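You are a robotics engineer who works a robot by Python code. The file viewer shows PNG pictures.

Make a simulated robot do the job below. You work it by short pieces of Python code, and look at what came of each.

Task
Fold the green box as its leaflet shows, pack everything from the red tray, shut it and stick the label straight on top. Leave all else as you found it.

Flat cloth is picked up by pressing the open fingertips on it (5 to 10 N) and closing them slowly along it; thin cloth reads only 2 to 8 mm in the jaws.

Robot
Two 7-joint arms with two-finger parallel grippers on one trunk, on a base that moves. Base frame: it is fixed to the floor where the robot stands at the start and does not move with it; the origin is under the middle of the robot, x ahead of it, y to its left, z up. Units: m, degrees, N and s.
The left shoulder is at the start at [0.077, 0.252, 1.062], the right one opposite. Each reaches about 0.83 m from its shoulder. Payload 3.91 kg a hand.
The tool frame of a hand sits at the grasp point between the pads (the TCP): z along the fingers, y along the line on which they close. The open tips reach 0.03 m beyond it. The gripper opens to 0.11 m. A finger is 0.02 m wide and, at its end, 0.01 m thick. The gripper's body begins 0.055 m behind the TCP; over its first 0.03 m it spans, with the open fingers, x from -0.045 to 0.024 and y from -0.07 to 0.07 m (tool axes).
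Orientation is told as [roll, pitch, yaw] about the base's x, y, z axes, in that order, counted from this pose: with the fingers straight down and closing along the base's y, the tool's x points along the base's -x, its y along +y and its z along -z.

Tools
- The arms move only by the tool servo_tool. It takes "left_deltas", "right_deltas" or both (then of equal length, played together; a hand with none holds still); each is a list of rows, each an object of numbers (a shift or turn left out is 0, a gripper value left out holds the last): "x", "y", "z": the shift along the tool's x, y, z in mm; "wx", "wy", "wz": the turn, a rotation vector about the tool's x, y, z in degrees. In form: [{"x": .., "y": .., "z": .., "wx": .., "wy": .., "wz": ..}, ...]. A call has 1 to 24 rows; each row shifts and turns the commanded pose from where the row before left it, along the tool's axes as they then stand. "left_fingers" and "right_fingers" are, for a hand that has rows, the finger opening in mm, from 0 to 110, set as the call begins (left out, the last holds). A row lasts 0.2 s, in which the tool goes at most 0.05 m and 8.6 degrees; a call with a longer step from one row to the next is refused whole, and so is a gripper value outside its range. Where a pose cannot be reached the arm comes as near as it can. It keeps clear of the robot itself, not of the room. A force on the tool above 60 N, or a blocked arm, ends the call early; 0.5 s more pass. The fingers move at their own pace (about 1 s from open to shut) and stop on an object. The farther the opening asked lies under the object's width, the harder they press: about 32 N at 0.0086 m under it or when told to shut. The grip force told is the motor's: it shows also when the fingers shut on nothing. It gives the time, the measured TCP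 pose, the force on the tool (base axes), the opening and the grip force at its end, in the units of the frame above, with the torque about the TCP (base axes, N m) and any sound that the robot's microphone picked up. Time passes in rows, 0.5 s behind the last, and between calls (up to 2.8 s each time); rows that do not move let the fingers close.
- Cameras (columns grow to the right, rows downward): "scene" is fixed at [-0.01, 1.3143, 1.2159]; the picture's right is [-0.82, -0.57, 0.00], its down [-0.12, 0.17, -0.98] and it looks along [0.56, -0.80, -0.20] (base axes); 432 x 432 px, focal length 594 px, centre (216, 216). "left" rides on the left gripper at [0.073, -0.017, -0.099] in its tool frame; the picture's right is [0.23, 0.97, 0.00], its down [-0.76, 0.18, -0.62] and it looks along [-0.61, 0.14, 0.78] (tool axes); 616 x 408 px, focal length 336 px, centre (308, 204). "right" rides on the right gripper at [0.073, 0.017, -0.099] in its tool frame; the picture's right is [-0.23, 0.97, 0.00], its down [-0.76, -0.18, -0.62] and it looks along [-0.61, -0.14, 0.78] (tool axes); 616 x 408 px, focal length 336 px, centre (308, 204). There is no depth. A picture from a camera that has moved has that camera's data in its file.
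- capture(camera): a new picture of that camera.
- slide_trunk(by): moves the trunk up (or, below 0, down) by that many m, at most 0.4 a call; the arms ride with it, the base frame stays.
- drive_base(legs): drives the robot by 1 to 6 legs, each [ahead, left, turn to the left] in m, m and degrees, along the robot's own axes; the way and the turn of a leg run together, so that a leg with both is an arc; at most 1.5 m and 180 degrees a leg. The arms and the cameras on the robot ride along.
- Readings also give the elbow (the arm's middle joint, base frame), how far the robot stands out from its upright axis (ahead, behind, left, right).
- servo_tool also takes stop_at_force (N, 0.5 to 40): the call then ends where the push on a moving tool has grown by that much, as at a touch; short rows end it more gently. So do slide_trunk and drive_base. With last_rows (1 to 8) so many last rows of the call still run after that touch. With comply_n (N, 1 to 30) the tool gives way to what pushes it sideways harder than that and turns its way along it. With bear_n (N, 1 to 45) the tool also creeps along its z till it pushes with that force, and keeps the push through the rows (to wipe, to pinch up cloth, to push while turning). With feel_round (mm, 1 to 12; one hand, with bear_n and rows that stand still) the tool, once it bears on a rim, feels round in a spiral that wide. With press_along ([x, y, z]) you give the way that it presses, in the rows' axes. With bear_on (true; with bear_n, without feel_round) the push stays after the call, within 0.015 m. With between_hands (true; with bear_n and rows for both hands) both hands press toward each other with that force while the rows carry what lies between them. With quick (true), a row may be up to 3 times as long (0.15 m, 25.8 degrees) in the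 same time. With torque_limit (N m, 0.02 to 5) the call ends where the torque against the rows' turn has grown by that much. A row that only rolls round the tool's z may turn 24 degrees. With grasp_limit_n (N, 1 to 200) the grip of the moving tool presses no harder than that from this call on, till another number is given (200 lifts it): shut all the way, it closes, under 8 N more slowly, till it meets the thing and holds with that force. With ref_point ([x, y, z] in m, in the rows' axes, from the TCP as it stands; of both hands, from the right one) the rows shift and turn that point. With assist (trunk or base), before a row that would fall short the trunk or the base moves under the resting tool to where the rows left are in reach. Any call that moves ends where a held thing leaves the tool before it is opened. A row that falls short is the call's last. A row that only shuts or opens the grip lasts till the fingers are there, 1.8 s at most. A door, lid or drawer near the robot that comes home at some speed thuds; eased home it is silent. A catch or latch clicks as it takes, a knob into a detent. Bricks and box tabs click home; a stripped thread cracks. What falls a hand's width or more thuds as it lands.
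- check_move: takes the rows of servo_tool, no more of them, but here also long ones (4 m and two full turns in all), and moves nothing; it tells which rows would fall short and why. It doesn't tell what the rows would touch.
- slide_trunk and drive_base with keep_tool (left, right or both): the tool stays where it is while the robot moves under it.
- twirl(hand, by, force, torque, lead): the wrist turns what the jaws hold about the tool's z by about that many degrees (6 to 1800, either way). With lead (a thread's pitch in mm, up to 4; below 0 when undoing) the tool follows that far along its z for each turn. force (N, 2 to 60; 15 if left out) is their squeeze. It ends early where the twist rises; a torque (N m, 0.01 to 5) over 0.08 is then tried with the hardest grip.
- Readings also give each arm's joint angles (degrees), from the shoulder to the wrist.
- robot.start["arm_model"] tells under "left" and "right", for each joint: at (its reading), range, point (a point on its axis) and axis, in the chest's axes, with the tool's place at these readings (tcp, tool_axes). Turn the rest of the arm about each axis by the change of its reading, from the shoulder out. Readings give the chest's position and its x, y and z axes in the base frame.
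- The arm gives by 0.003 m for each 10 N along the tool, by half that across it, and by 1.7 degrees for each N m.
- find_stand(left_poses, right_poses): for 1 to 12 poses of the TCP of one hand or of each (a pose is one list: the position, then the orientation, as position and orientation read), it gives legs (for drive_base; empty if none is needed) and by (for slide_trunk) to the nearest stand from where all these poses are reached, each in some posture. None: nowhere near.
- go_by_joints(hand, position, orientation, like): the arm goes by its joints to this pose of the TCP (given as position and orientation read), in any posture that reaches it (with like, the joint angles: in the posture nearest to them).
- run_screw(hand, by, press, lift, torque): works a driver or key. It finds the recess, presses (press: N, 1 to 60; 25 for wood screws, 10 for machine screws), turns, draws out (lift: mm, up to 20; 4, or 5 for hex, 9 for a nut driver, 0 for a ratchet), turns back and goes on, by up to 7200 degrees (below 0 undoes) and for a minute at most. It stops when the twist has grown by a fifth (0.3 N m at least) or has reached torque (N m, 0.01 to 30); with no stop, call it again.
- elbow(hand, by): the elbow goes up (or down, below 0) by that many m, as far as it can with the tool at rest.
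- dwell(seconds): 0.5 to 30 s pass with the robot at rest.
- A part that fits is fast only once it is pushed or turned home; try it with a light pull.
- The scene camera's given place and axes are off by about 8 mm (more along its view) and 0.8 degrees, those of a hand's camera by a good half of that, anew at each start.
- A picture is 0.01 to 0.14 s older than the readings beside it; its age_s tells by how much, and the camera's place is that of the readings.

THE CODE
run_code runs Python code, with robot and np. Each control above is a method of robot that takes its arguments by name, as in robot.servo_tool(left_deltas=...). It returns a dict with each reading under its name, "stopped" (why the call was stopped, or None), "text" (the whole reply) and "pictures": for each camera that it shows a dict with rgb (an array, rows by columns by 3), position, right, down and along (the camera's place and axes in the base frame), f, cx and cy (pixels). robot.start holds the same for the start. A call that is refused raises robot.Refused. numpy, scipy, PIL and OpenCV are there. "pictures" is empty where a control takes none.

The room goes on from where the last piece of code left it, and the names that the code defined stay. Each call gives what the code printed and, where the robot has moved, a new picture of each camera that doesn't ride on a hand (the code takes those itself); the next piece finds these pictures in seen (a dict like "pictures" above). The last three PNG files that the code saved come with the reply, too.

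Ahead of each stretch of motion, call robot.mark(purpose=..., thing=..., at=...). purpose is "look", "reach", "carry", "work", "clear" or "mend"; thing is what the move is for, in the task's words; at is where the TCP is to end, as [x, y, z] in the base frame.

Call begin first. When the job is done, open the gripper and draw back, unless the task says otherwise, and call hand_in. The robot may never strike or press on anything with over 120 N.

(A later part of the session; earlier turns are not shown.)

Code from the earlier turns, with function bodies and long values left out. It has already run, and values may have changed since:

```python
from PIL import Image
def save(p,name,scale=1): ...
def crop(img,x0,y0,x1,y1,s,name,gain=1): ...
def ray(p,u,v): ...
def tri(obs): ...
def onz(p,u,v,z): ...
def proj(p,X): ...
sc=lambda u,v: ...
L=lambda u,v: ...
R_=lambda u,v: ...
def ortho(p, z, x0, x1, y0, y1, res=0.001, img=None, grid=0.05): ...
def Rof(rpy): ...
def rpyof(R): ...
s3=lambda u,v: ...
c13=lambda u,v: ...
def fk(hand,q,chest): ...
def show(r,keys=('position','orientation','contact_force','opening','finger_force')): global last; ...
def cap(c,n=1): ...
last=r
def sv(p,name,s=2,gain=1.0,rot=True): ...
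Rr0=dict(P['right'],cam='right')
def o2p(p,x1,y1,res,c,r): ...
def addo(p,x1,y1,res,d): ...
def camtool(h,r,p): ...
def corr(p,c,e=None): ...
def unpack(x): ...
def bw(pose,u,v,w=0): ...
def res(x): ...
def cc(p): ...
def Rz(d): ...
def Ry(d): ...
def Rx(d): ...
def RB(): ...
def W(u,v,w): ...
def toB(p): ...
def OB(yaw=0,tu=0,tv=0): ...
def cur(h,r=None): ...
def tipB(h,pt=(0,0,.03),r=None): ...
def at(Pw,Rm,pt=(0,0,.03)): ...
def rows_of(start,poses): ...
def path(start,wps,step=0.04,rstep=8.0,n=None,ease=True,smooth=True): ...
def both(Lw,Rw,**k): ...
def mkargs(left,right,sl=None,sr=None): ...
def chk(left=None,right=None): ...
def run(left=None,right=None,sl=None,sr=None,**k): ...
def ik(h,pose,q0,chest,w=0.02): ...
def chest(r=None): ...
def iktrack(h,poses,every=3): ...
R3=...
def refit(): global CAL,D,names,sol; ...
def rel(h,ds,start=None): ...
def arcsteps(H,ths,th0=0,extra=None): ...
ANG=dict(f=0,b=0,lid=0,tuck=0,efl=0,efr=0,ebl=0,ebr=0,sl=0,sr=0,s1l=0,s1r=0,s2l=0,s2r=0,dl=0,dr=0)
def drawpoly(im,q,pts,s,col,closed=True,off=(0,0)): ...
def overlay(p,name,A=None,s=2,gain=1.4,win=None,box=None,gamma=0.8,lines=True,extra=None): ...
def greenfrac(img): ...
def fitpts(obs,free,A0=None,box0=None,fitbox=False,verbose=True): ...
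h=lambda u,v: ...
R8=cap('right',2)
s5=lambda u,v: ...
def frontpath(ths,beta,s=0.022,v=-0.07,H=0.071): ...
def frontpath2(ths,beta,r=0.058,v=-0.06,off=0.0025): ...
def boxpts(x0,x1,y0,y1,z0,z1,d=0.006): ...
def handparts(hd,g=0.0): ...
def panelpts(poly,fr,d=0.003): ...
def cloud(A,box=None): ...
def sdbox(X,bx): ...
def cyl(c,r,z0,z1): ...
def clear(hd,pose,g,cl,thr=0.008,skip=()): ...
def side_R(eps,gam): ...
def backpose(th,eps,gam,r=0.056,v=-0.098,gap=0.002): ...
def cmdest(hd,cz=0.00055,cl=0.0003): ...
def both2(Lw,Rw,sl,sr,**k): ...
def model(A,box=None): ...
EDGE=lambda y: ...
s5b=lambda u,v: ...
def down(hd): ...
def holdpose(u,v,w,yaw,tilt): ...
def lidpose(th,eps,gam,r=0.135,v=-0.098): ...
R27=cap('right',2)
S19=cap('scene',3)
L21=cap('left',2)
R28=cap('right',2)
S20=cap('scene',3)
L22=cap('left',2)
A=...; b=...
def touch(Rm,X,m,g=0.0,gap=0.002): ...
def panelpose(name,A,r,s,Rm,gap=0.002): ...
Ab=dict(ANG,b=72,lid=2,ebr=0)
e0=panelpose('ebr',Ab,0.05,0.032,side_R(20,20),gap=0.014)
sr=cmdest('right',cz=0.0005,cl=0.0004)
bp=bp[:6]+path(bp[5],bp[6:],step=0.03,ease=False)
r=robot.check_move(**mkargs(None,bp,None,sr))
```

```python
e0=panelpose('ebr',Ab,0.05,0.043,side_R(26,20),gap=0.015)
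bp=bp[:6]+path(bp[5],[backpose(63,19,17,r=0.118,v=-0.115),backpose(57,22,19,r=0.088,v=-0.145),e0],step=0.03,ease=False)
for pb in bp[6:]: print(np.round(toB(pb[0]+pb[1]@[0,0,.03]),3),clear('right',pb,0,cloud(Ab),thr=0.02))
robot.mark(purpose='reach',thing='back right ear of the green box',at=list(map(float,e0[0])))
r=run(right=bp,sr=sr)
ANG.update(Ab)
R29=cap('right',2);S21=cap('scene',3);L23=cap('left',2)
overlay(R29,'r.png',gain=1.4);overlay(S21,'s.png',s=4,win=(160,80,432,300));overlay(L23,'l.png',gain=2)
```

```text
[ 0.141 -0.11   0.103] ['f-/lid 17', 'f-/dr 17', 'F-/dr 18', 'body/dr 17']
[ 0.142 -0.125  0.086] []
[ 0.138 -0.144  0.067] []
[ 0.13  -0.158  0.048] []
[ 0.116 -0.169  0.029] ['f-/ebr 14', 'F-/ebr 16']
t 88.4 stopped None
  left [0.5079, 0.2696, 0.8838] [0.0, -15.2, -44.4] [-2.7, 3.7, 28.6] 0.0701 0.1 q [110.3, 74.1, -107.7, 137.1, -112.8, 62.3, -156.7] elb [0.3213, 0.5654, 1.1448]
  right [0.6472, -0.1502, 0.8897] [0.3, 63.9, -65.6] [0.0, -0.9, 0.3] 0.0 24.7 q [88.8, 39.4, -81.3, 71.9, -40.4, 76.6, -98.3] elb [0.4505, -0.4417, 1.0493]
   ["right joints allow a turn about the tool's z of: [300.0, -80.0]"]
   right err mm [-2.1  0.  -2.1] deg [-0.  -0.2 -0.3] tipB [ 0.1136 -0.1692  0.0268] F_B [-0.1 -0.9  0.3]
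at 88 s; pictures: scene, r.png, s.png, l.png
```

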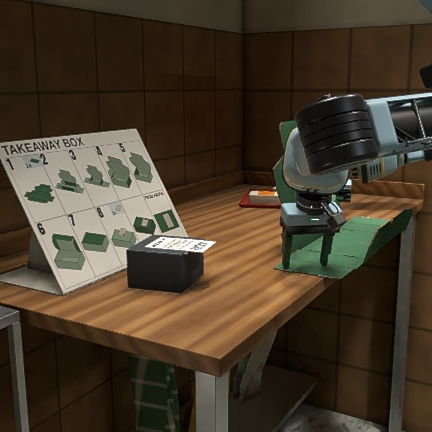

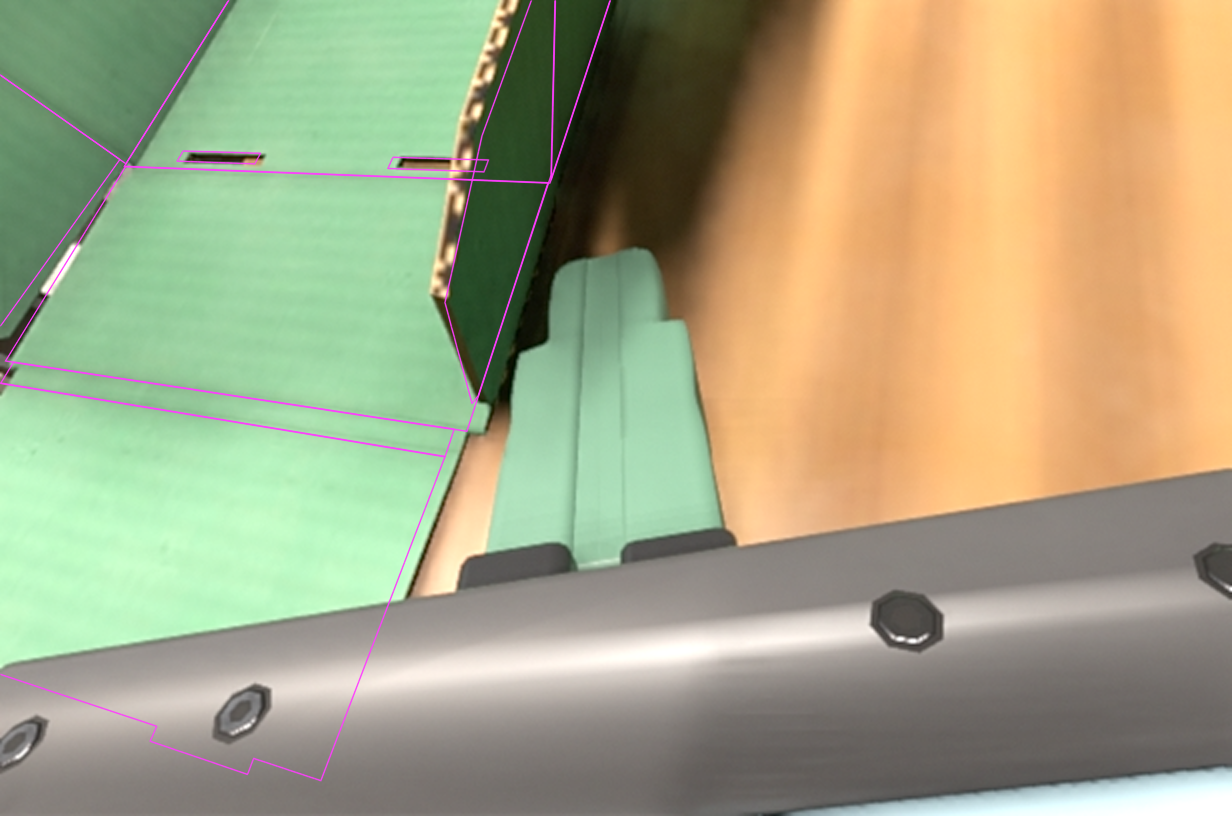

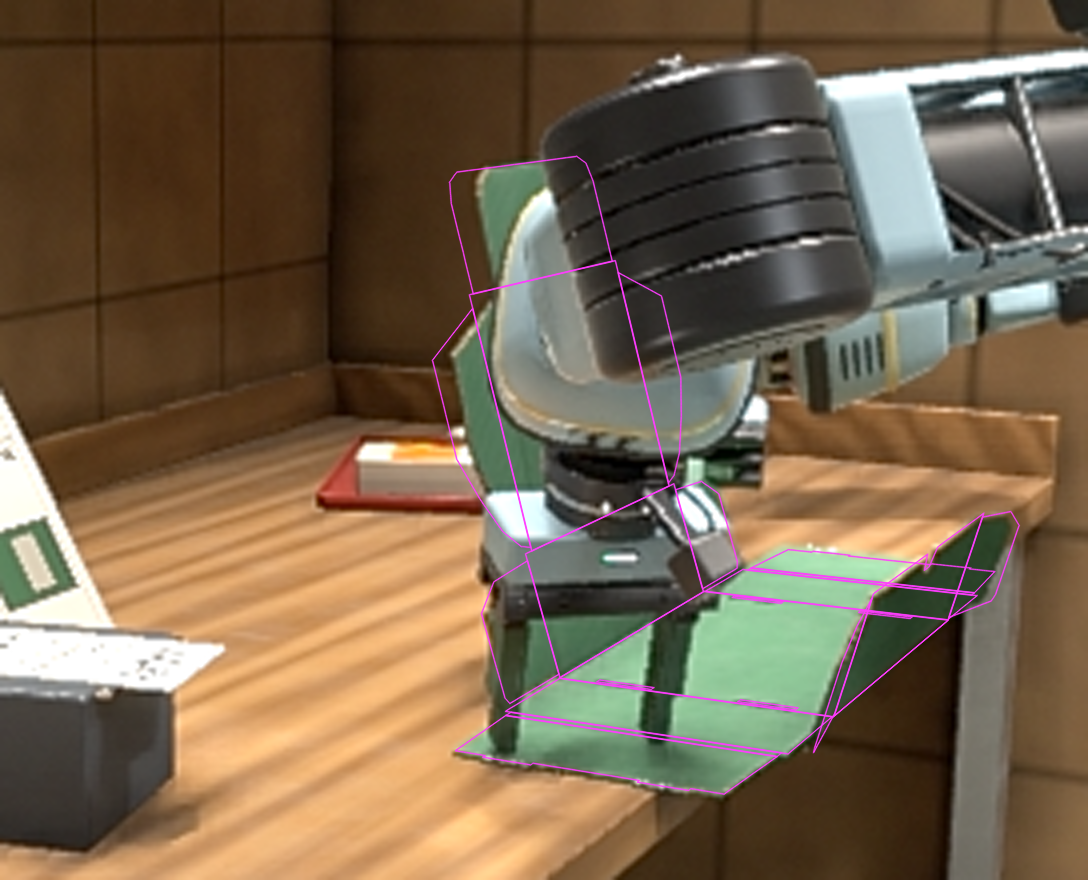

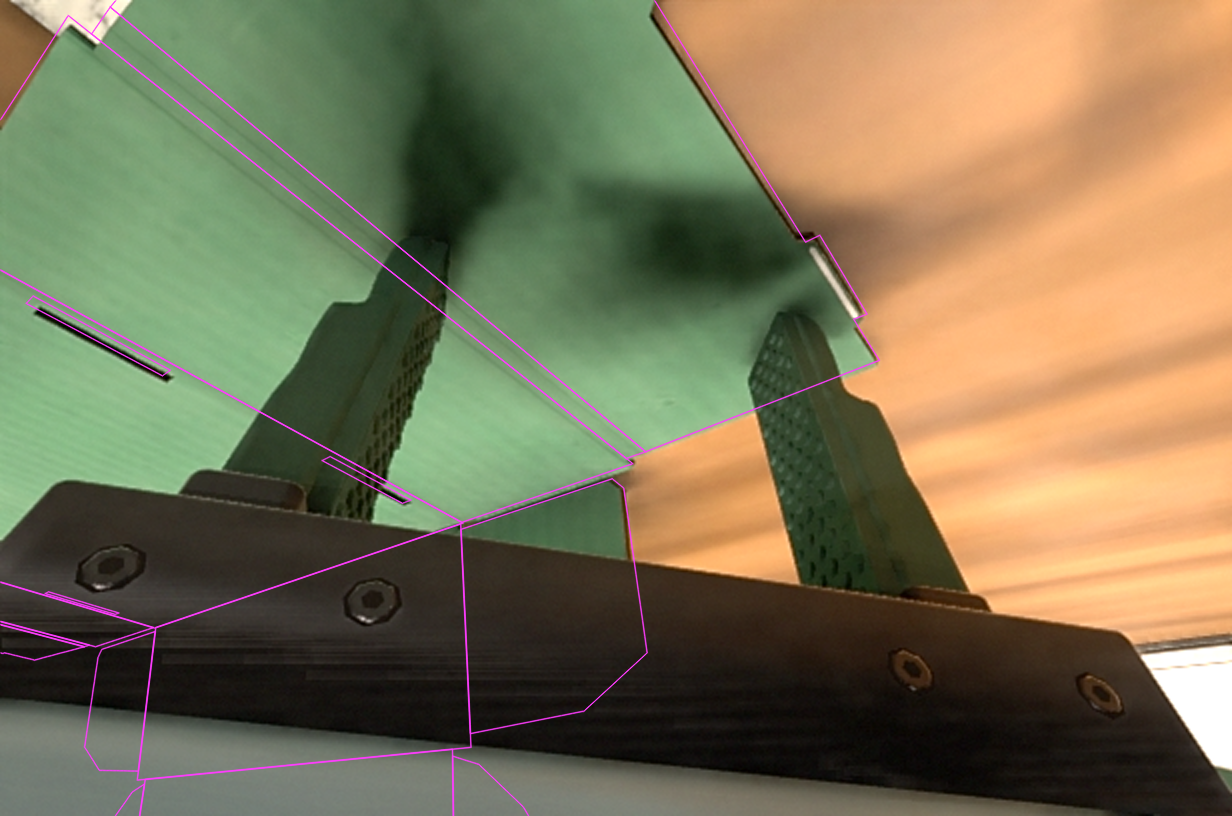

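```python
s4=lambda u,v:np.array([160+u/4,80+v/4])
A,b=fitpts([(R29,'slot-1-1',2,h(185,161)),(R29,'slot-1-1',0,h(263,153)),(R29,'sr',1,h(484,433)),(R29,'ebr',3,h(433,293)),(R29,'ebr',2,h(478,403)),(R29,'base',2,h(130,165)),(L23,'sl',2,h(68,28)),(L23,'s2l',1,h(878,360)),(L23,'sl',1,h(634,460)),(L23,'slot-11',0,h(172,378)),(S21,'dl',5,s4(452,354))],['b','ebr','lid'],dict(ANG,b=76),fitbox=True)
BOX=b;ANG.update(A)
def earseq(name,wall,seq,r=0.053,s=0.04):
    out=[]
    for ph,dw,Rm in seq:
        A=dict(ANG);A[name]=ph;A[wall]=ANG[wall]+dw
        out.append((panelpose(name,A,r,s,Rm),A))
    return out
seq=[(0,3,26,20),(12,10,25,19),(26,11,24,16),(42,9,23,12),(58,7,22,7),(74,4,22,2),(90,0,22,-3),(106,-3,22,-8),(122,-5,22,-12),(136,-7,22,-16),(148,-8,22,-20)]
E=earseq('ebr','b',[(ph,dw,side_R(e,g)) for ph,dw,e,g in seq])
for ps,A in E: print(A['ebr'],np.round(toB(ps[0]+ps[1]@[0,0,.03]),3),clear('right',ps,0,cloud(A),thr=0.01))
chk(None,[e[0] for e in E]);iktrack('right',[e[0] for e in E])
```

```text
{'b': np.float64(76.2), 'ebr': np.float64(1.8), 'lid': np.float64(1.5)} box [0.5123 0.0339 0.0873 0.8497] 5.000313900608426 res [-0.5  1.6  2.7  1.3 -0.1  0.  -0.1  0.9  0.  -0.2  0.2  2.5  0.2 -2.1  0.7 -0.2  0.1  2.2  0.8 -2.1  0.1  0.4]
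0 [ 0.098 -0.172  0.032] ['f-/ebr 1', 'F-/ebr 9']
12 [ 0.082 -0.171  0.034] ['f+/ebr 10', 'f-/ebr 2']
26 [ 0.068 -0.168  0.034] ['f+/ebr 9', 'f-/ebr 2']
42 [ 0.057 -0.161  0.035] ['f+/ebr 8', 'f-/ebr 2']
58 [ 0.048 -0.151  0.037] ['f+/ebr 6', 'f-/ebr 2']
74 [ 0.043 -0.139  0.04 ] ['f+/ebr 5', 'f-/ebr 2']
90 [ 0.038 -0.125  0.044] ['f+/ebr 3', 'f-/ebr 2']
106 [ 0.035 -0.109  0.046] ['f+/ebr 2', 'f-/ebr 4']
122 [ 0.039 -0.094  0.047] ['f+/ebr 2', 'f-/ebr 5']
136 [ 0.047 -0.081  0.049] ['f+/ebr 2', 'f-/ebr 6']
148 [ 0.057 -0.071  0.05 ] ['f+/ebr 1', 'f-/ebr 7']
every row is in reach
0 [ 89.  41. -81.  75. -40.  76. -97.] 0.0 0.0 [ 0.45 -0.45  1.05]
3 [ 84.  51. -81.  92. -39.  62. -93.] 0.0 0.0 [ 0.4  -0.49  1.05]
6 [ 82.  57. -83. 110. -44.  37. -82.] 0.0 0.0 [ 0.37 -0.52  1.06]
9 [  94.   54. -101.  119.  -56.   10.  -61.] 0.0 0.0 [ 0.4  -0.51  1.08]
10 [ 88.  53. -94. 120. -95.  10. -23.] 0.0 0.0 [ 0.4  -0.5   1.06]
at 88 s; pictures: scene
```

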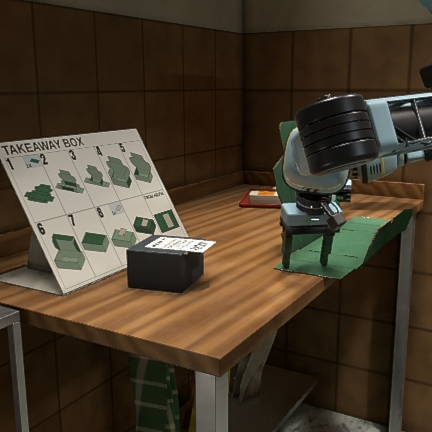

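```python
seq=[(0,3,26,20),(12,10,26,19),(26,11,26,16),(42,9,27,13),(58,7,28,9),(74,4,29,5),(90,0,30,1),(106,-3,31,-3),(122,-5,32,-7),(136,-7,33,-11),(148,-8,33,-14)]
E=earseq('ebr','b',[(ph,dw,side_R(e,g)) for ph,dw,e,g in seq])
for ps,A in E[-4:]: print(A['ebr'],clear('right',ps,0,cloud(A),thr=0.012))
iktrack('right',[e[0] for e in E],5)
bp=[e[0] for e in E]
robot.mark(purpose='work',thing='back right ear of the green box',at=list(map(float,bp[-1][0])))
r=run(right=bp+[bp[-1]]*6);print(r['right_mean force'])
R30=cap('right',2);S22=cap('scene',3)
overlay(R30,'r.png',E[-1][1],gain=1.6);overlay(S22,'s.png',E[-1][1],s=4,win=(160,80,432,300))
```

```text
106 ['f+/ebr 2', 'f-/ebr 4']
122 ['f+/ebr 2', 'f-/ebr 6']
136 ['f+/ebr 1', 'f-/ebr 7']
148 ['f+/ebr 2', 'f-/ebr 8', 'body/dr 9']
0 [ 89.  41. -81.  75. -40.  76. -97.] 0.0 0.0 [ 0.45 -0.45  1.05]
5 [ 87.  55. -85. 106. -48.  48. -79.] 0.0 0.0 [ 0.39 -0.51  1.07]
10 [  99.   50. -100.  119.  -87.   21.  -26.] 0.0 0.0 [ 0.43 -0.49  1.1 ]
t 91.9 stopped None
  left [0.507, 0.27, 0.884] [0.0, -15.2, -44.4] [-1.9, 4.4, 29.2] 0.0701 0.1 q [110.4, 74.1, -107.7, 137.2, -112.8, 62.4, -156.7] elb [0.3213, 0.5654, 1.1448]
  right [0.5696, -0.0614, 0.9145] [0.4, 56.9, -98.4] [-0.7, -1.1, -0.1] 0.0 25.4 q [101.4, 50.0, -102.3, 119.1, -86.0, 20.0, -26.2] elb [0.4279, -0.494, 1.1046]
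   ["right joints allow a turn about the tool's z of: [350.0, -140.0]"]
   right err mm [-0.5 -0.1  3.1] deg [-0.1 -0.2  0.3] tipB [ 0.0548 -0.0755  0.0484] F_B [-0.8 -1.  -0.1]
[-0.2, -0.49, 0.38]
at 92 s; pictures: scene, r.png, s.png
```

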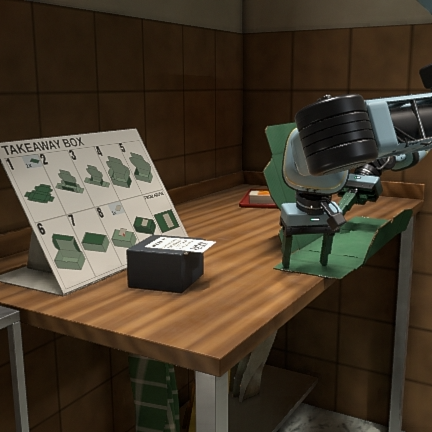

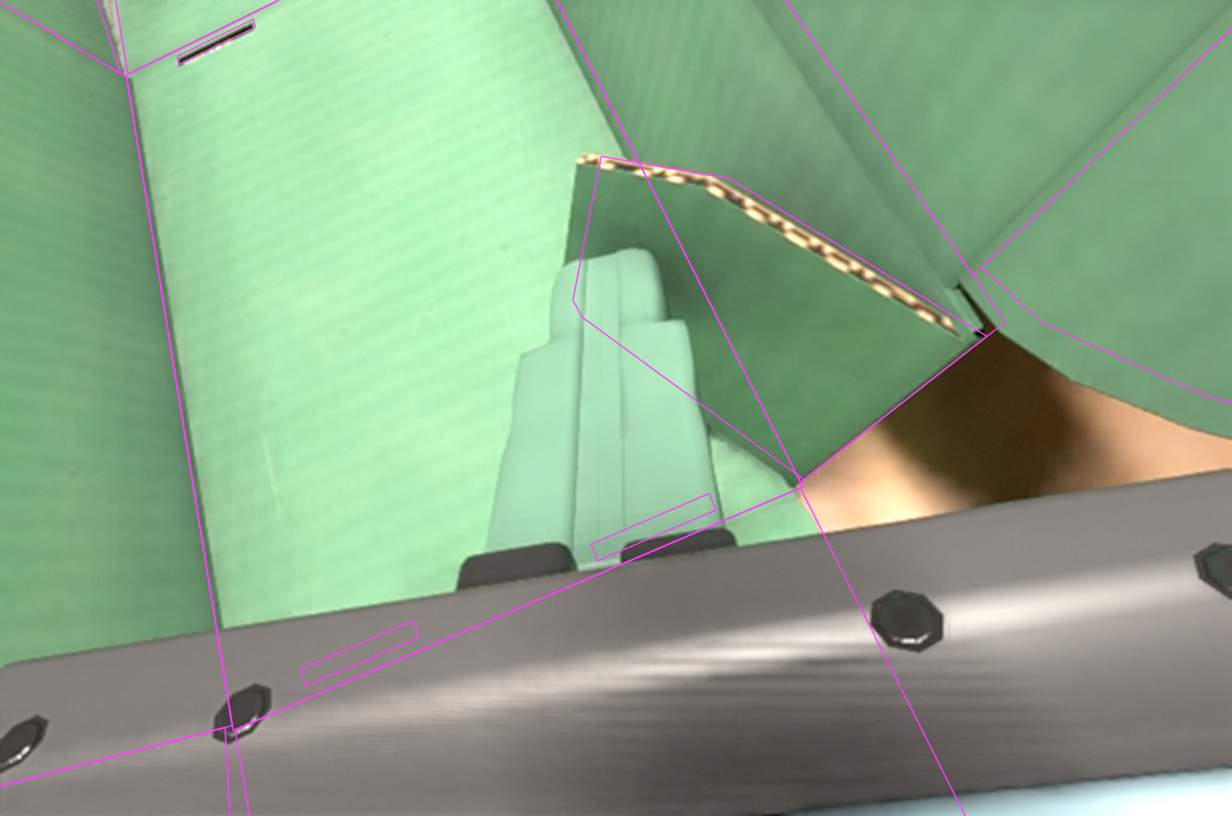

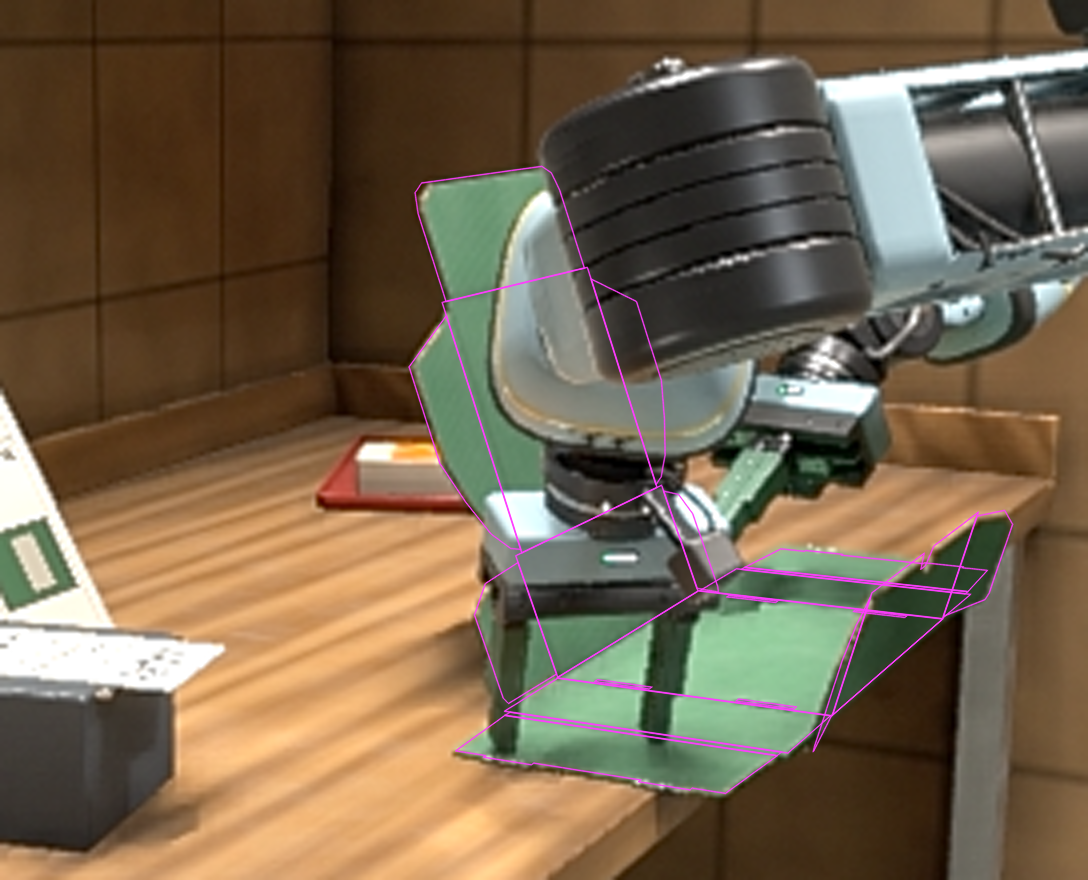

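```python
def pushpose(name,A,r,s,Rm,hd='right',gap=0.0012,parts=('f+','f-','F+','F-')):
    p,Rm=panelpose(name,A,r,s,Rm);n=model(A)[1][name][3];X=cloud(A)[name];hp=handparts(hd,0)
    for i in range(40):
        d=min(sdbox((X-p)@Rm,hp[k]).min() for k in parts)
        if d>=min(gap,0.0012): break
        p=p-n*0.001
    return (p-n*max(0,gap-0.0012),Rm)
E=earseq('ebr','b',[(158,-8,side_R(33,-15))])
r=run(right=[E[0][0]]*10);print(r['right_mean force'])
back=[e[0] for e in earseq('ebr','b',[(ph,dw,side_R(e,g)) for ph,dw,e,g in [(138,-5,33,-12),(116,-2,34,-8),(94,0,35,-4),(72,0,36,0)]])]
Af=dict(ANG,ebr=85)
f0=pushpose('efr',Af,0.05,0.036,side_R(36,-4),gap=0.012)
over=[at(W(0.0,-0.185,0.075),side_R(36,0)),at(W(-0.07,-0.215,0.07),side_R(36,0)),at(W(-0.112,-0.2,0.045),side_R(36,-3)),f0]
bp=back+path(back[-1],over,step=0.035)
print(len(bp));chk(None,bp)
for pb in bp[3:]: print(np.round(toB(pb[0]+pb[1]@[0,0,.03]),3),clear('right',pb,0,cloud(Af),thr=0.008))
seq=[(-4,4,36,-4),(10,12,36,-4),(26,13,37,-3),(42,11,38,-1),(58,8,40,2),(74,4,42,5),(90,0,44,8),(106,-3,46,11),(122,-5,48,14),(137,-6,50,17),(149,-7,50,19),(158,-7,50,20)]
EF=[]
for ph,dw,e,g in seq:
    A=dict(Af,efr=ph,f=ANG['f']+dw);ps=pushpose('efr',A,0.052,0.038,side_R(e,g));EF.append((ps,A))
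    print(ph,np.round(toB(ps[0]+ps[1]@[0,0,.03]),3),clear('right',ps,0,cloud(A),thr=0.008))
iktrack('right',bp+[e[0] for e in EF],2)
```

```text
t 94.0 stopped None
  left [0.507, 0.27, 0.884] [0.0, -15.4, -44.3] [-2.1, 4.1, 28.8] 0.0701 0.0 q [110.2, 74.1, -107.8, 137.1, -112.9, 62.3, -156.6] elb [0.3246, 0.5626, 1.1453]
  right [0.5776, -0.0543, 0.9113] [-0.6, 57.2, -100.7] [-0.7, 0.4, 1.5] 0.0 25.0 q [102.5, 47.9, -104.2, 117.5, -87.7, 18.0, -22.8] elb [0.4357, -0.4812, 1.1091]
   ["right joints allow a turn about the tool's z of: [350.0, -150.0]"]
   right err mm [ 0.3 -0.7 -0.3] deg [ 0.3  0.3 -0.2] tipB [ 0.0638 -0.0692  0.0453] F_B [-0.7  0.5  1.5]
[-0.39, -0.38, 0.38]
12
every row is in reach
[ 0.047 -0.143  0.044] []
[ 0.037 -0.154  0.055] []
[ 0.014 -0.175  0.072] []
[-0.012 -0.193  0.075] []
[-0.045 -0.21   0.073] []
[-0.076 -0.214  0.069] []
[-0.106 -0.204  0.051] []
[-0.12  -0.184  0.033] []
[-0.123 -0.168  0.024] ['F+/efr 8']
-4 [-0.104 -0.173  0.032] ['f+/efr 2', 'F+/efr 5']
10 [-0.083 -0.174  0.034] ['f+/efr 2', 'F+/efr 7']
26 [-0.068 -0.171  0.033] ['f+/efr 2']
42 [-0.056 -0.164  0.034] ['f+/efr 1']
58 [-0.048 -0.154  0.036] ['f+/efr 2', 'f-/efr 7']
74 [-0.044 -0.142  0.04 ] ['f+/efr 2', 'f-/efr 5']
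90 [-0.041 -0.128  0.044] ['f+/efr 2', 'f-/efr 4']
106 [-0.037 -0.113  0.046] ['f+/efr 3', 'f-/efr 2']
122 [-0.038 -0.098  0.046] ['f+/efr 5', 'f-/efr 2']
137 [-0.046 -0.086  0.044] ['f+/efr 6', 'f-/efr 2']
149 [-0.054 -0.079  0.041] ['f+/efr 7', 'f-/efr 2']
158 [-0.061 -0.074  0.039] ['f-/efr 2']
0 [ 100.   52. -101.  119.  -80.   21.  -34.] 0.0 0.0 [ 0.42 -0.5   1.1 ]
2 [ 95.  56. -94. 116. -63.  35. -57.] 0.0 0.0 [ 0.4  -0.51  1.1 ]
4 [ 95.  59. -90. 113. -57.  44. -65.] 0.0 0.0 [ 0.38 -0.52  1.1 ]
6 [ 95.  71. -90. 123. -55.  46. -68.] 0.0 0.0 [ 0.33 -0.56  1.12]
8 [ 92.  82. -92. 132. -55.  43. -72.] 0.0 0.0 [ 0.27 -0.58  1.14]
10 [ 86.  83. -98. 140. -70.  31. -64.] 0.0 0.0 [ 0.26 -0.58  1.13]
12 [ 87.  79. -98. 139. -73.  30. -59.] 0.0 0.0 [ 0.28 -0.57  1.12]
14 [ 90.  74. -95. 133. -70.  34. -59.] 0.0 0.0 [ 0.31 -0.56  1.11]
16 [ 94.  67. -95. 129. -71.  39. -56.] 0.0 0.0 [ 0.35 -0.55  1.11]
18 [ 98.  59. -95. 127. -74.  45. -50.] 0.0 0.0 [ 0.39 -0.52  1.11]
20 [101.  51. -96. 125. -76.  49. -47.] 0.0 0.0 [ 0.43 -0.49  1.11]
22 [102.  46. -97. 125. -79.  51. -45.] 0.0 0.0 [ 0.44 -0.47  1.11]
23 [102.  45. -97. 126. -79.  51. -45.] 0.0 0.0 [ 0.45 -0.47  1.11]
at 94 s; pictures: scene
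```

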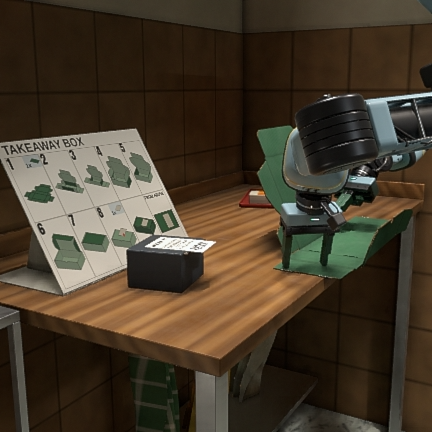

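```python
for p,uvs in [(Rr0,[(268,2),(360,172)]),(R8,[(165,2),(275,205),(375,385)]),(R3,[(153,2),(207,78),(303,243)])]:
    print([np.round(onz(cc(p),*h(*uv),0.0),3) for uv in uvs])
c0=chest()
for d in [(-0.06,0.05),(-0.08,0.06)]:
    ch=(c0[0]+[d[0],d[1],0],c0[1]);q=np.array(last['right_joint angles'],float);els=[];j4=[]
    for ps in bp+[e[0] for e in EF]:
        q,e,er,el=ik('right',ps,q,ch);els.append(el[1]);j4.append(q[3])
    print(d,min(els),max(j4),ik('left',cur('left'),np.array(last['left_joint angles']),ch))
```

```text
[array([ 0.299, -0.65 ,  0.   ]), array([ 0.554, -0.635,  0.   ])]
[array([ 0.285, -0.652,  0.   ]), array([ 0.562, -0.635,  0.   ]), array([ 0.916, -0.608,  0.   ])]
[array([ 0.458, -0.653,  0.   ]), array([ 0.551, -0.632,  0.   ]), array([ 0.796, -0.606,  0.   ])]
(-0.06, 0.05) -0.5297662414045692 128.2002028334618 (array([ 110.4161,   59.441 , -105.0304,  126.4431, -109.5671,   62.7743, -152.7772]), np.float64(1.8209383391528537e-06), np.float64(0.00023085042899697643), array([0.3369, 0.5724, 1.1444]))
(-0.08, 0.06) -0.5174261747734524 124.01626408680583 (array([ 110.4509,   56.061 , -104.2962,  122.3259, -107.9762,   62.6291, -153.7342]), np.float64(2.3497095229785273e-06), np.float64(0.0003110868942990416), array([0.3326, 0.5703, 1.144 ]))
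at 94 s; pictures: none, as the robot has not moved
```

```python
robot.mark(purpose='reach',thing='front right ear of the green box',at=list(map(float,f0[0])))
r=robot.drive_base(legs=[[-0.06,0.055,0.0]],keep_tool='both');show(r);print(r['robot x, y, heading'],r['stands out'])
iktrack('right',bp,4)
r=run(right=bp);print(r['stands out'])
ANG.update(ebr=85)
R31=cap('right',2);S23=cap('scene',3);L24=cap('left',2)
overlay(R31,'r.png',gain=1.4);overlay(S23,'s.png',s=4,win=(160,80,432,300));overlay(L24,'l.png',gain=2)
```

```text
t 96.2 stopped None
  left [0.507, 0.27, 0.884] [0.0, -15.4, -44.3] [-0.7, 7.8, 27.9] 0.0701 0.0 q [109.5, 58.6, -104.1, 126.3, -110.1, 63.5, -152.0] elb [0.3425, 0.5718, 1.1398]
  right [0.5774, -0.0545, 0.911] [-0.4, 57.1, -100.5] [-0.8, 1.4, 1.1] 0.0 24.8 q [94.2, 51.2, -90.4, 104.9, -63.0, 31.0, -52.7] elb [0.3569, -0.4384, 1.0852]
[0.0876, 0.0525, -0.5] [0.542, 0.281, 0.589, 0.56]
0 [ 92.  54. -88. 106. -60.  35. -59.] 0.0 0.0 [ 0.34 -0.45  1.08]
4 [ 93.  58. -83.  97. -50.  56. -77.] 0.0 0.0 [ 0.33 -0.46  1.09]
8 [ 89.  80. -84. 116. -46.  55. -82.] 0.0 0.0 [ 0.22 -0.52  1.13]
11 [ 83.  81. -90. 128. -56.  39. -78.] 0.0 0.0 [ 0.21 -0.52  1.12]
t 99.0 stopped None
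  left [0.5071, 0.2698, 0.884] [0.1, -15.1, -44.2] [-2.9, 8.1, 29.9] 0.0702 0.1 q [109.5, 58.6, -104.1, 126.3, -109.9, 63.7, -152.0] elb [0.3468, 0.5747, 1.1424]
  right [0.406, -0.1674, 0.8919] [-0.2, 54.2, -89.0] [0.1, 0.2, 0.2] 0.0 25.2 q [77.8, 80.9, -84.2, 127.6, -56.4, 39.6, -77.0] elb [0.2103, -0.5181, 1.1208]
   ["right joints allow a turn about the tool's z of: [250.0, -90.0]"]
   right err mm [1.3 0.6 0.1] deg [0.2 0.1 0.2] tipB [-0.1219 -0.167   0.0247] F_B [0.1 0.2 0.2]
[0.465, 0.281, 0.589, 0.645]
at 99 s; pictures: scene, r.png, s.png, l.png
```

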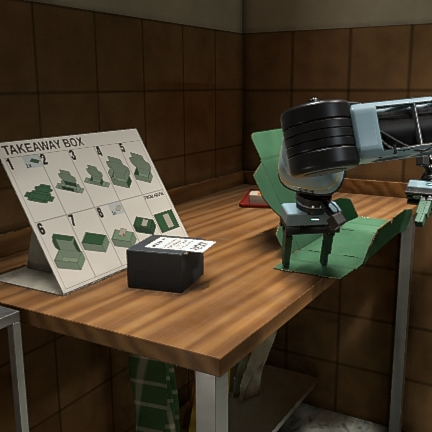

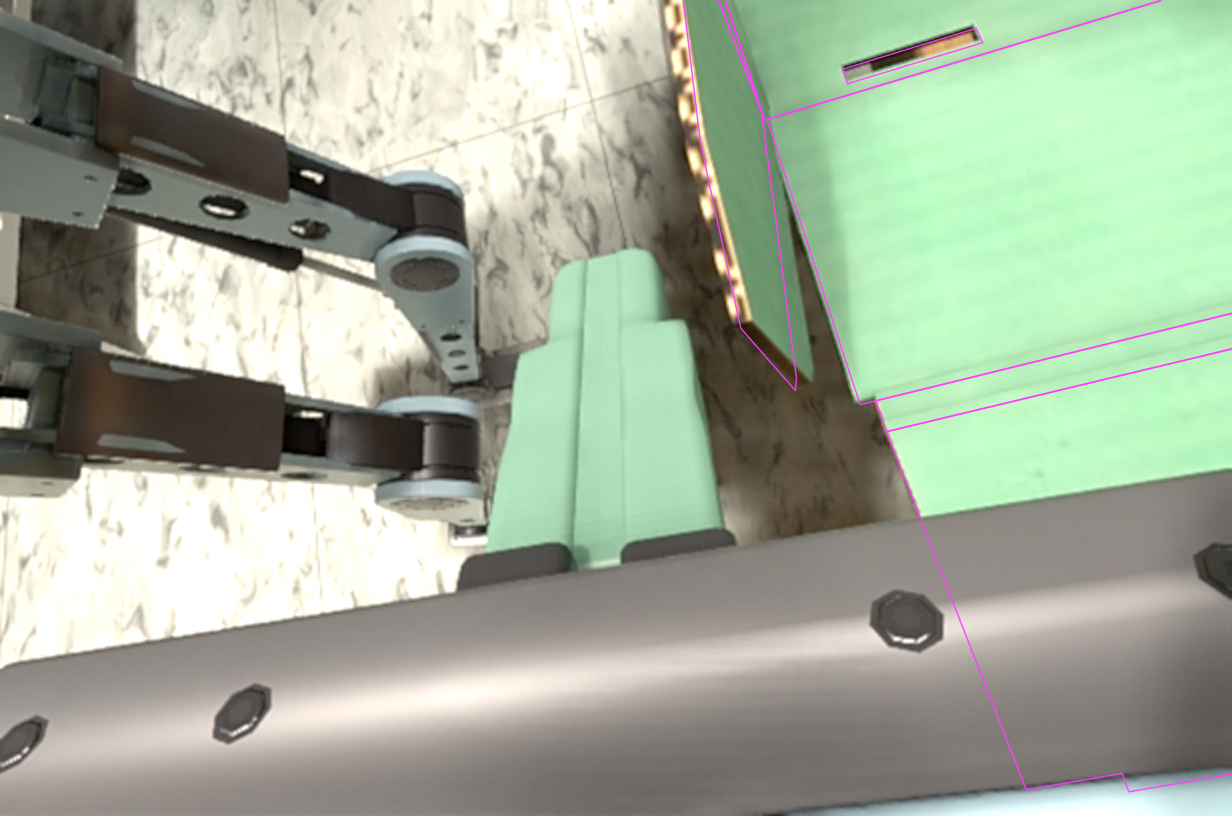

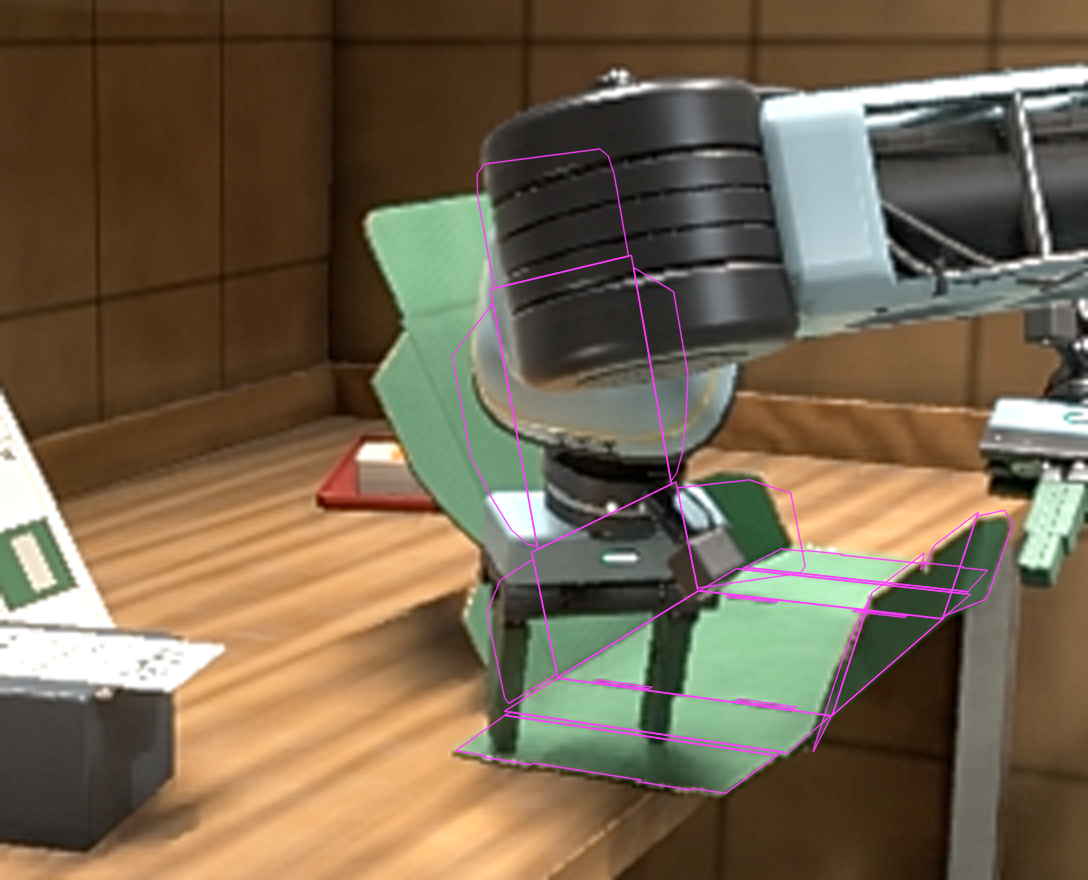

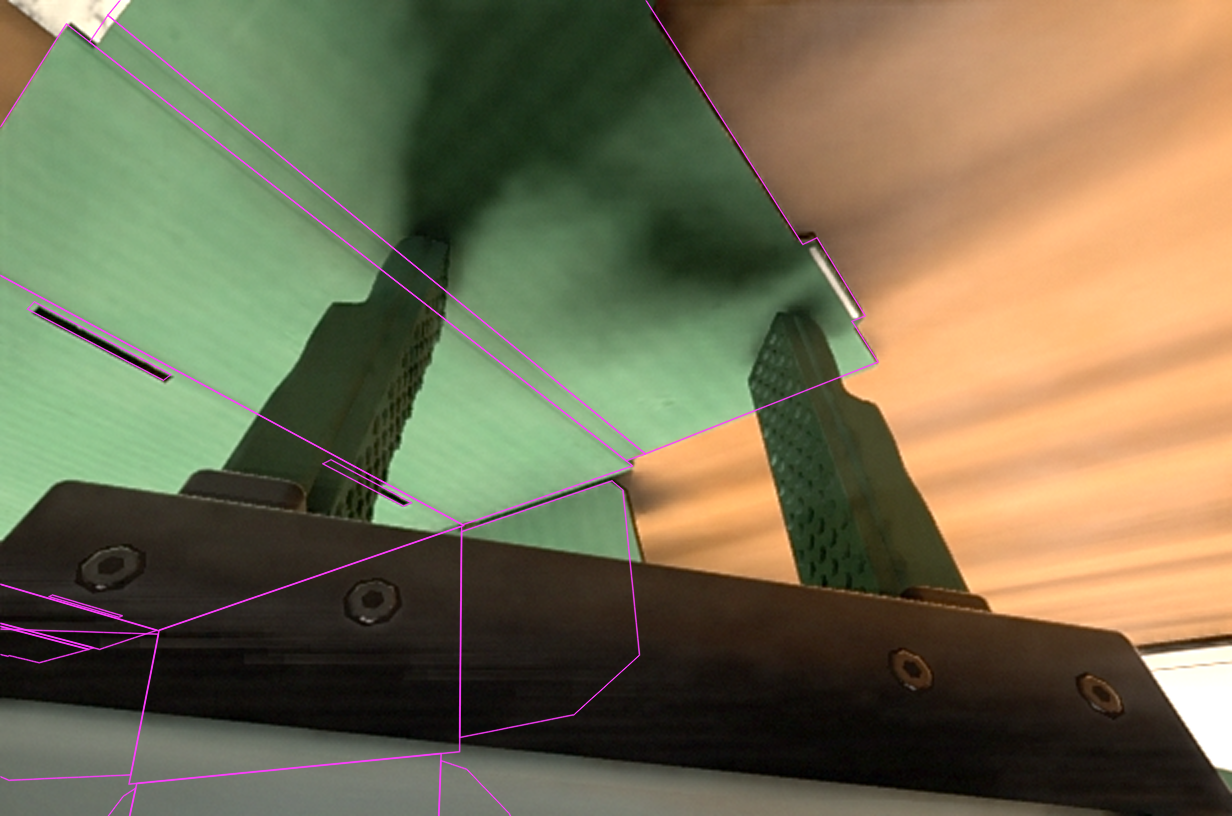

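```python
A,b=fitpts([(S23,'dl',5,s4(373,381)),(S23,'lid',1,s4(400,326)),(S23,'ebl',3,s4(463,617)),(S23,'ebr',4,s4(742,474)),(S23,'ebr',3,s4(766,481)),(R31,'efr',3,h(746,321)),(R31,'efr',2,h(813,381))],['b','lid','ebr','f','efr'],dict(ANG,b=62))
r=robot.dwell(seconds=5.0)
S24=cap('scene',3)
d=np.clip(128+(S24['rgb']-S23['rgb'])*4,0,255)[100:290,220:432]
Image.fromarray(d.astype(np.uint8)).resize((212*5,190*5),Image.BICUBIC).save('a.png')
overlay(S24,'s.png',A,s=4,win=(160,80,432,300))
```

```text
{'b': np.float64(66.5), 'lid': np.float64(-7.4), 'ebr': np.float64(91.7), 'f': np.float64(72.3), 'efr': np.float64(-5.7)} box [0.5123 0.0339 0.0873 0.8497] 5.000313900608426 res [-0.   0.5 -0.2 -0.9  2.3 -0.3 -3.7 -0.2  0.6 -0.2  0.5  4.7 -0.1  3.5]
at 104 s; pictures: scene, a.png, s.png
```

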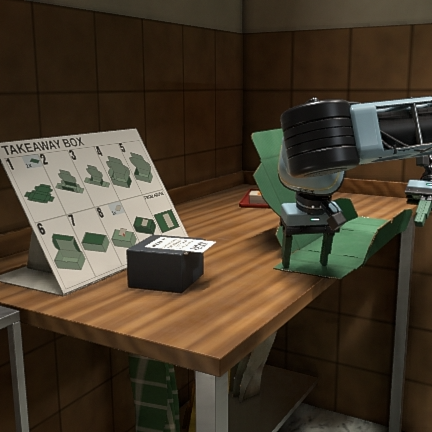

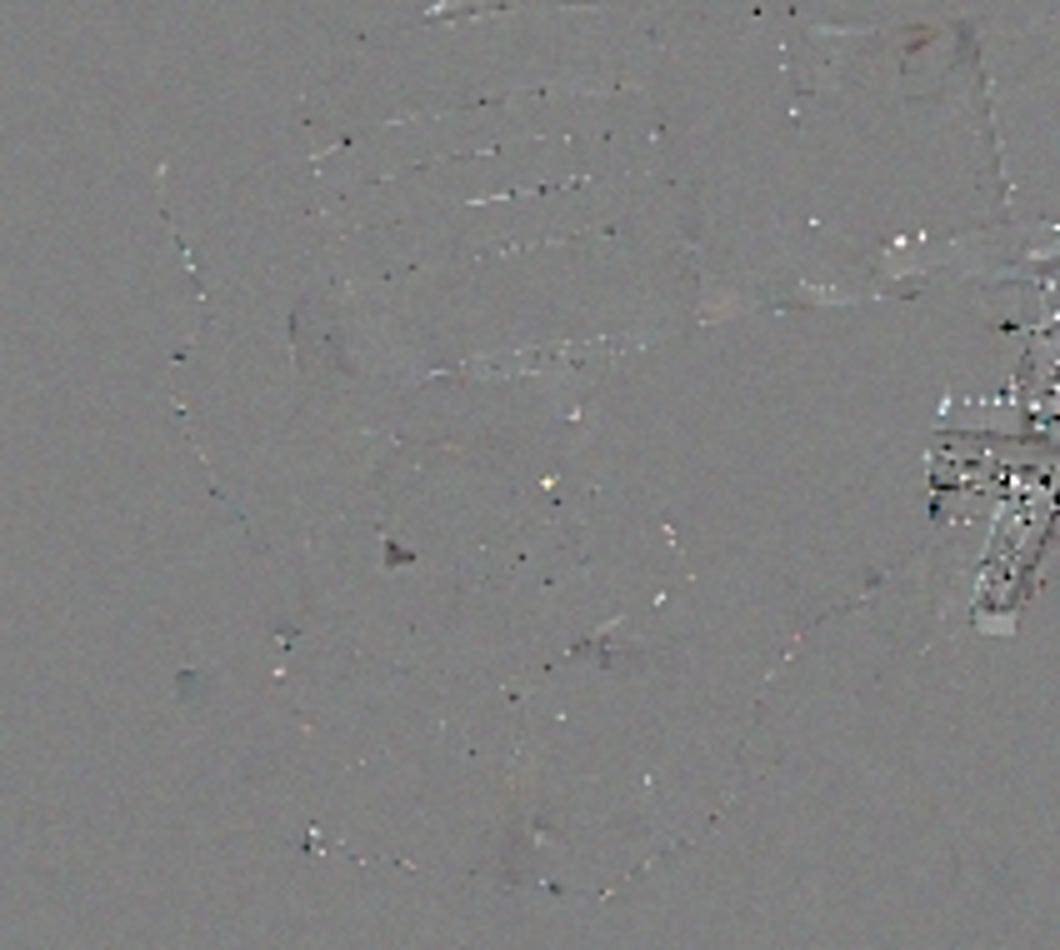

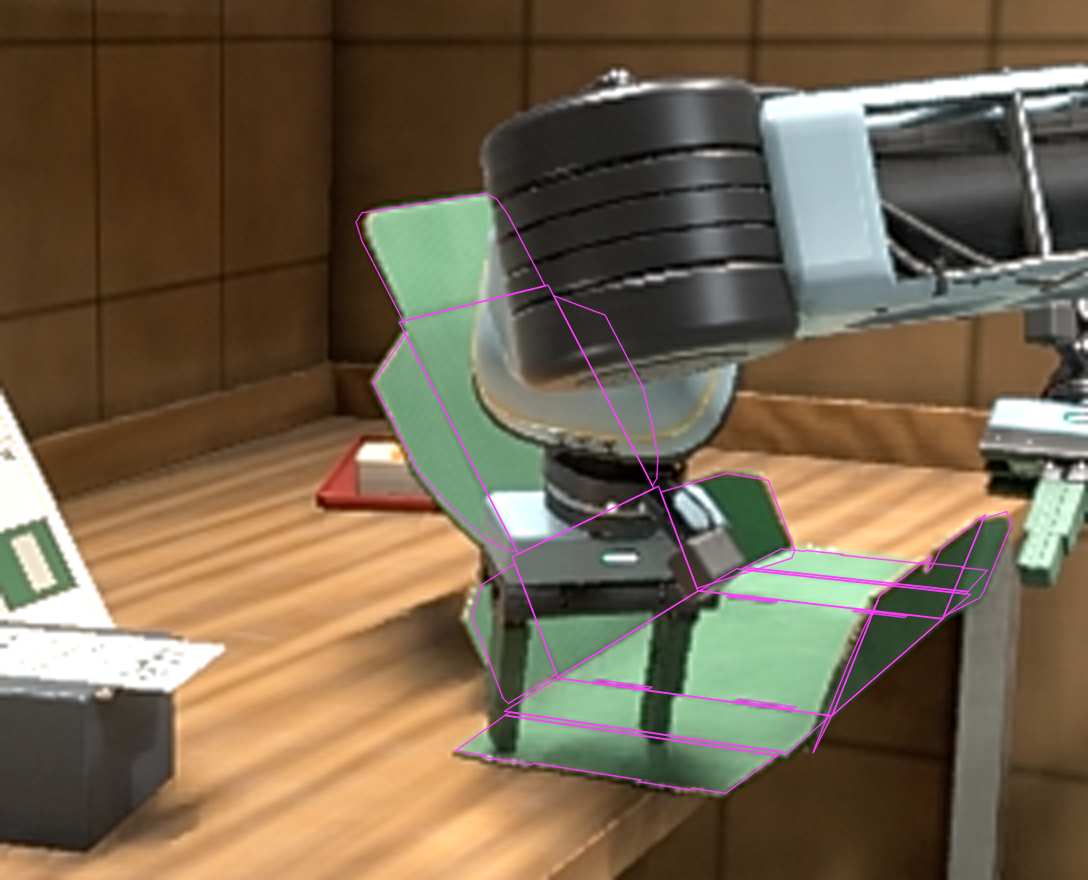

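```python
ANG.update(b=62,lid=-1,ebr=91,f=75,efr=-5)
seq=[(-3,4,36,-4),(10,12,36,-4),(26,13,37,-3),(42,11,38,-1),(58,8,40,2),(74,4,42,5),(90,0,44,8),(106,-3,46,11),(122,-5,48,14),(137,-7,50,17),(148,-8,50,19),(155,-9,50,20)]
EF=[]
for ph,dw,e,g in seq:
    A=dict(ANG,efr=ph,f=ANG['f']+dw);ps=pushpose('efr',A,0.053,0.035,side_R(e,g));EF.append((ps,A))
bp=[e[0] for e in EF]
robot.mark(purpose='work',thing='front right ear of the green box',at=list(map(float,bp[-1][0])))
r=run(right=bp+[bp[-1]]*10);print(r['right_mean force'])
R32=cap('right',2);S25=cap('scene',3)
overlay(R32,'r.png',EF[-1][1],gain=1.4);overlay(S25,'s.png',EF[-1][1],s=4,win=(160,80,432,300))
```

```text
t 108.5 stopped None
  left [0.5072, 0.2697, 0.884] [0.0, -15.2, -44.1] [-2.4, 6.6, 30.0] 0.0702 0.0 q [109.5, 58.6, -104.1, 126.3, -110.0, 63.6, -151.8] elb [0.3418, 0.5756, 1.145]
  right [0.4695, -0.0633, 0.9125] [0.0, 40.0, -65.2] [-0.6, 0.1, -0.5] 0.0 24.8 q [97.5, 50.6, -89.3, 114.8, -69.8, 60.4, -61.5] elb [0.365, -0.4369, 1.0985]
   ["right joints allow a turn about the tool's z of: [270.0, -110.0]"]
   right err mm [ 1.4 -0.3  2.1] deg [-0.   0.  -0.2] tipB [-0.0577 -0.0749  0.0398] F_B [-0.6  0.2 -0.5]
[0.36, -0.48, 0.18]
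at 109 s; pictures: scene, r.png, s.png
```

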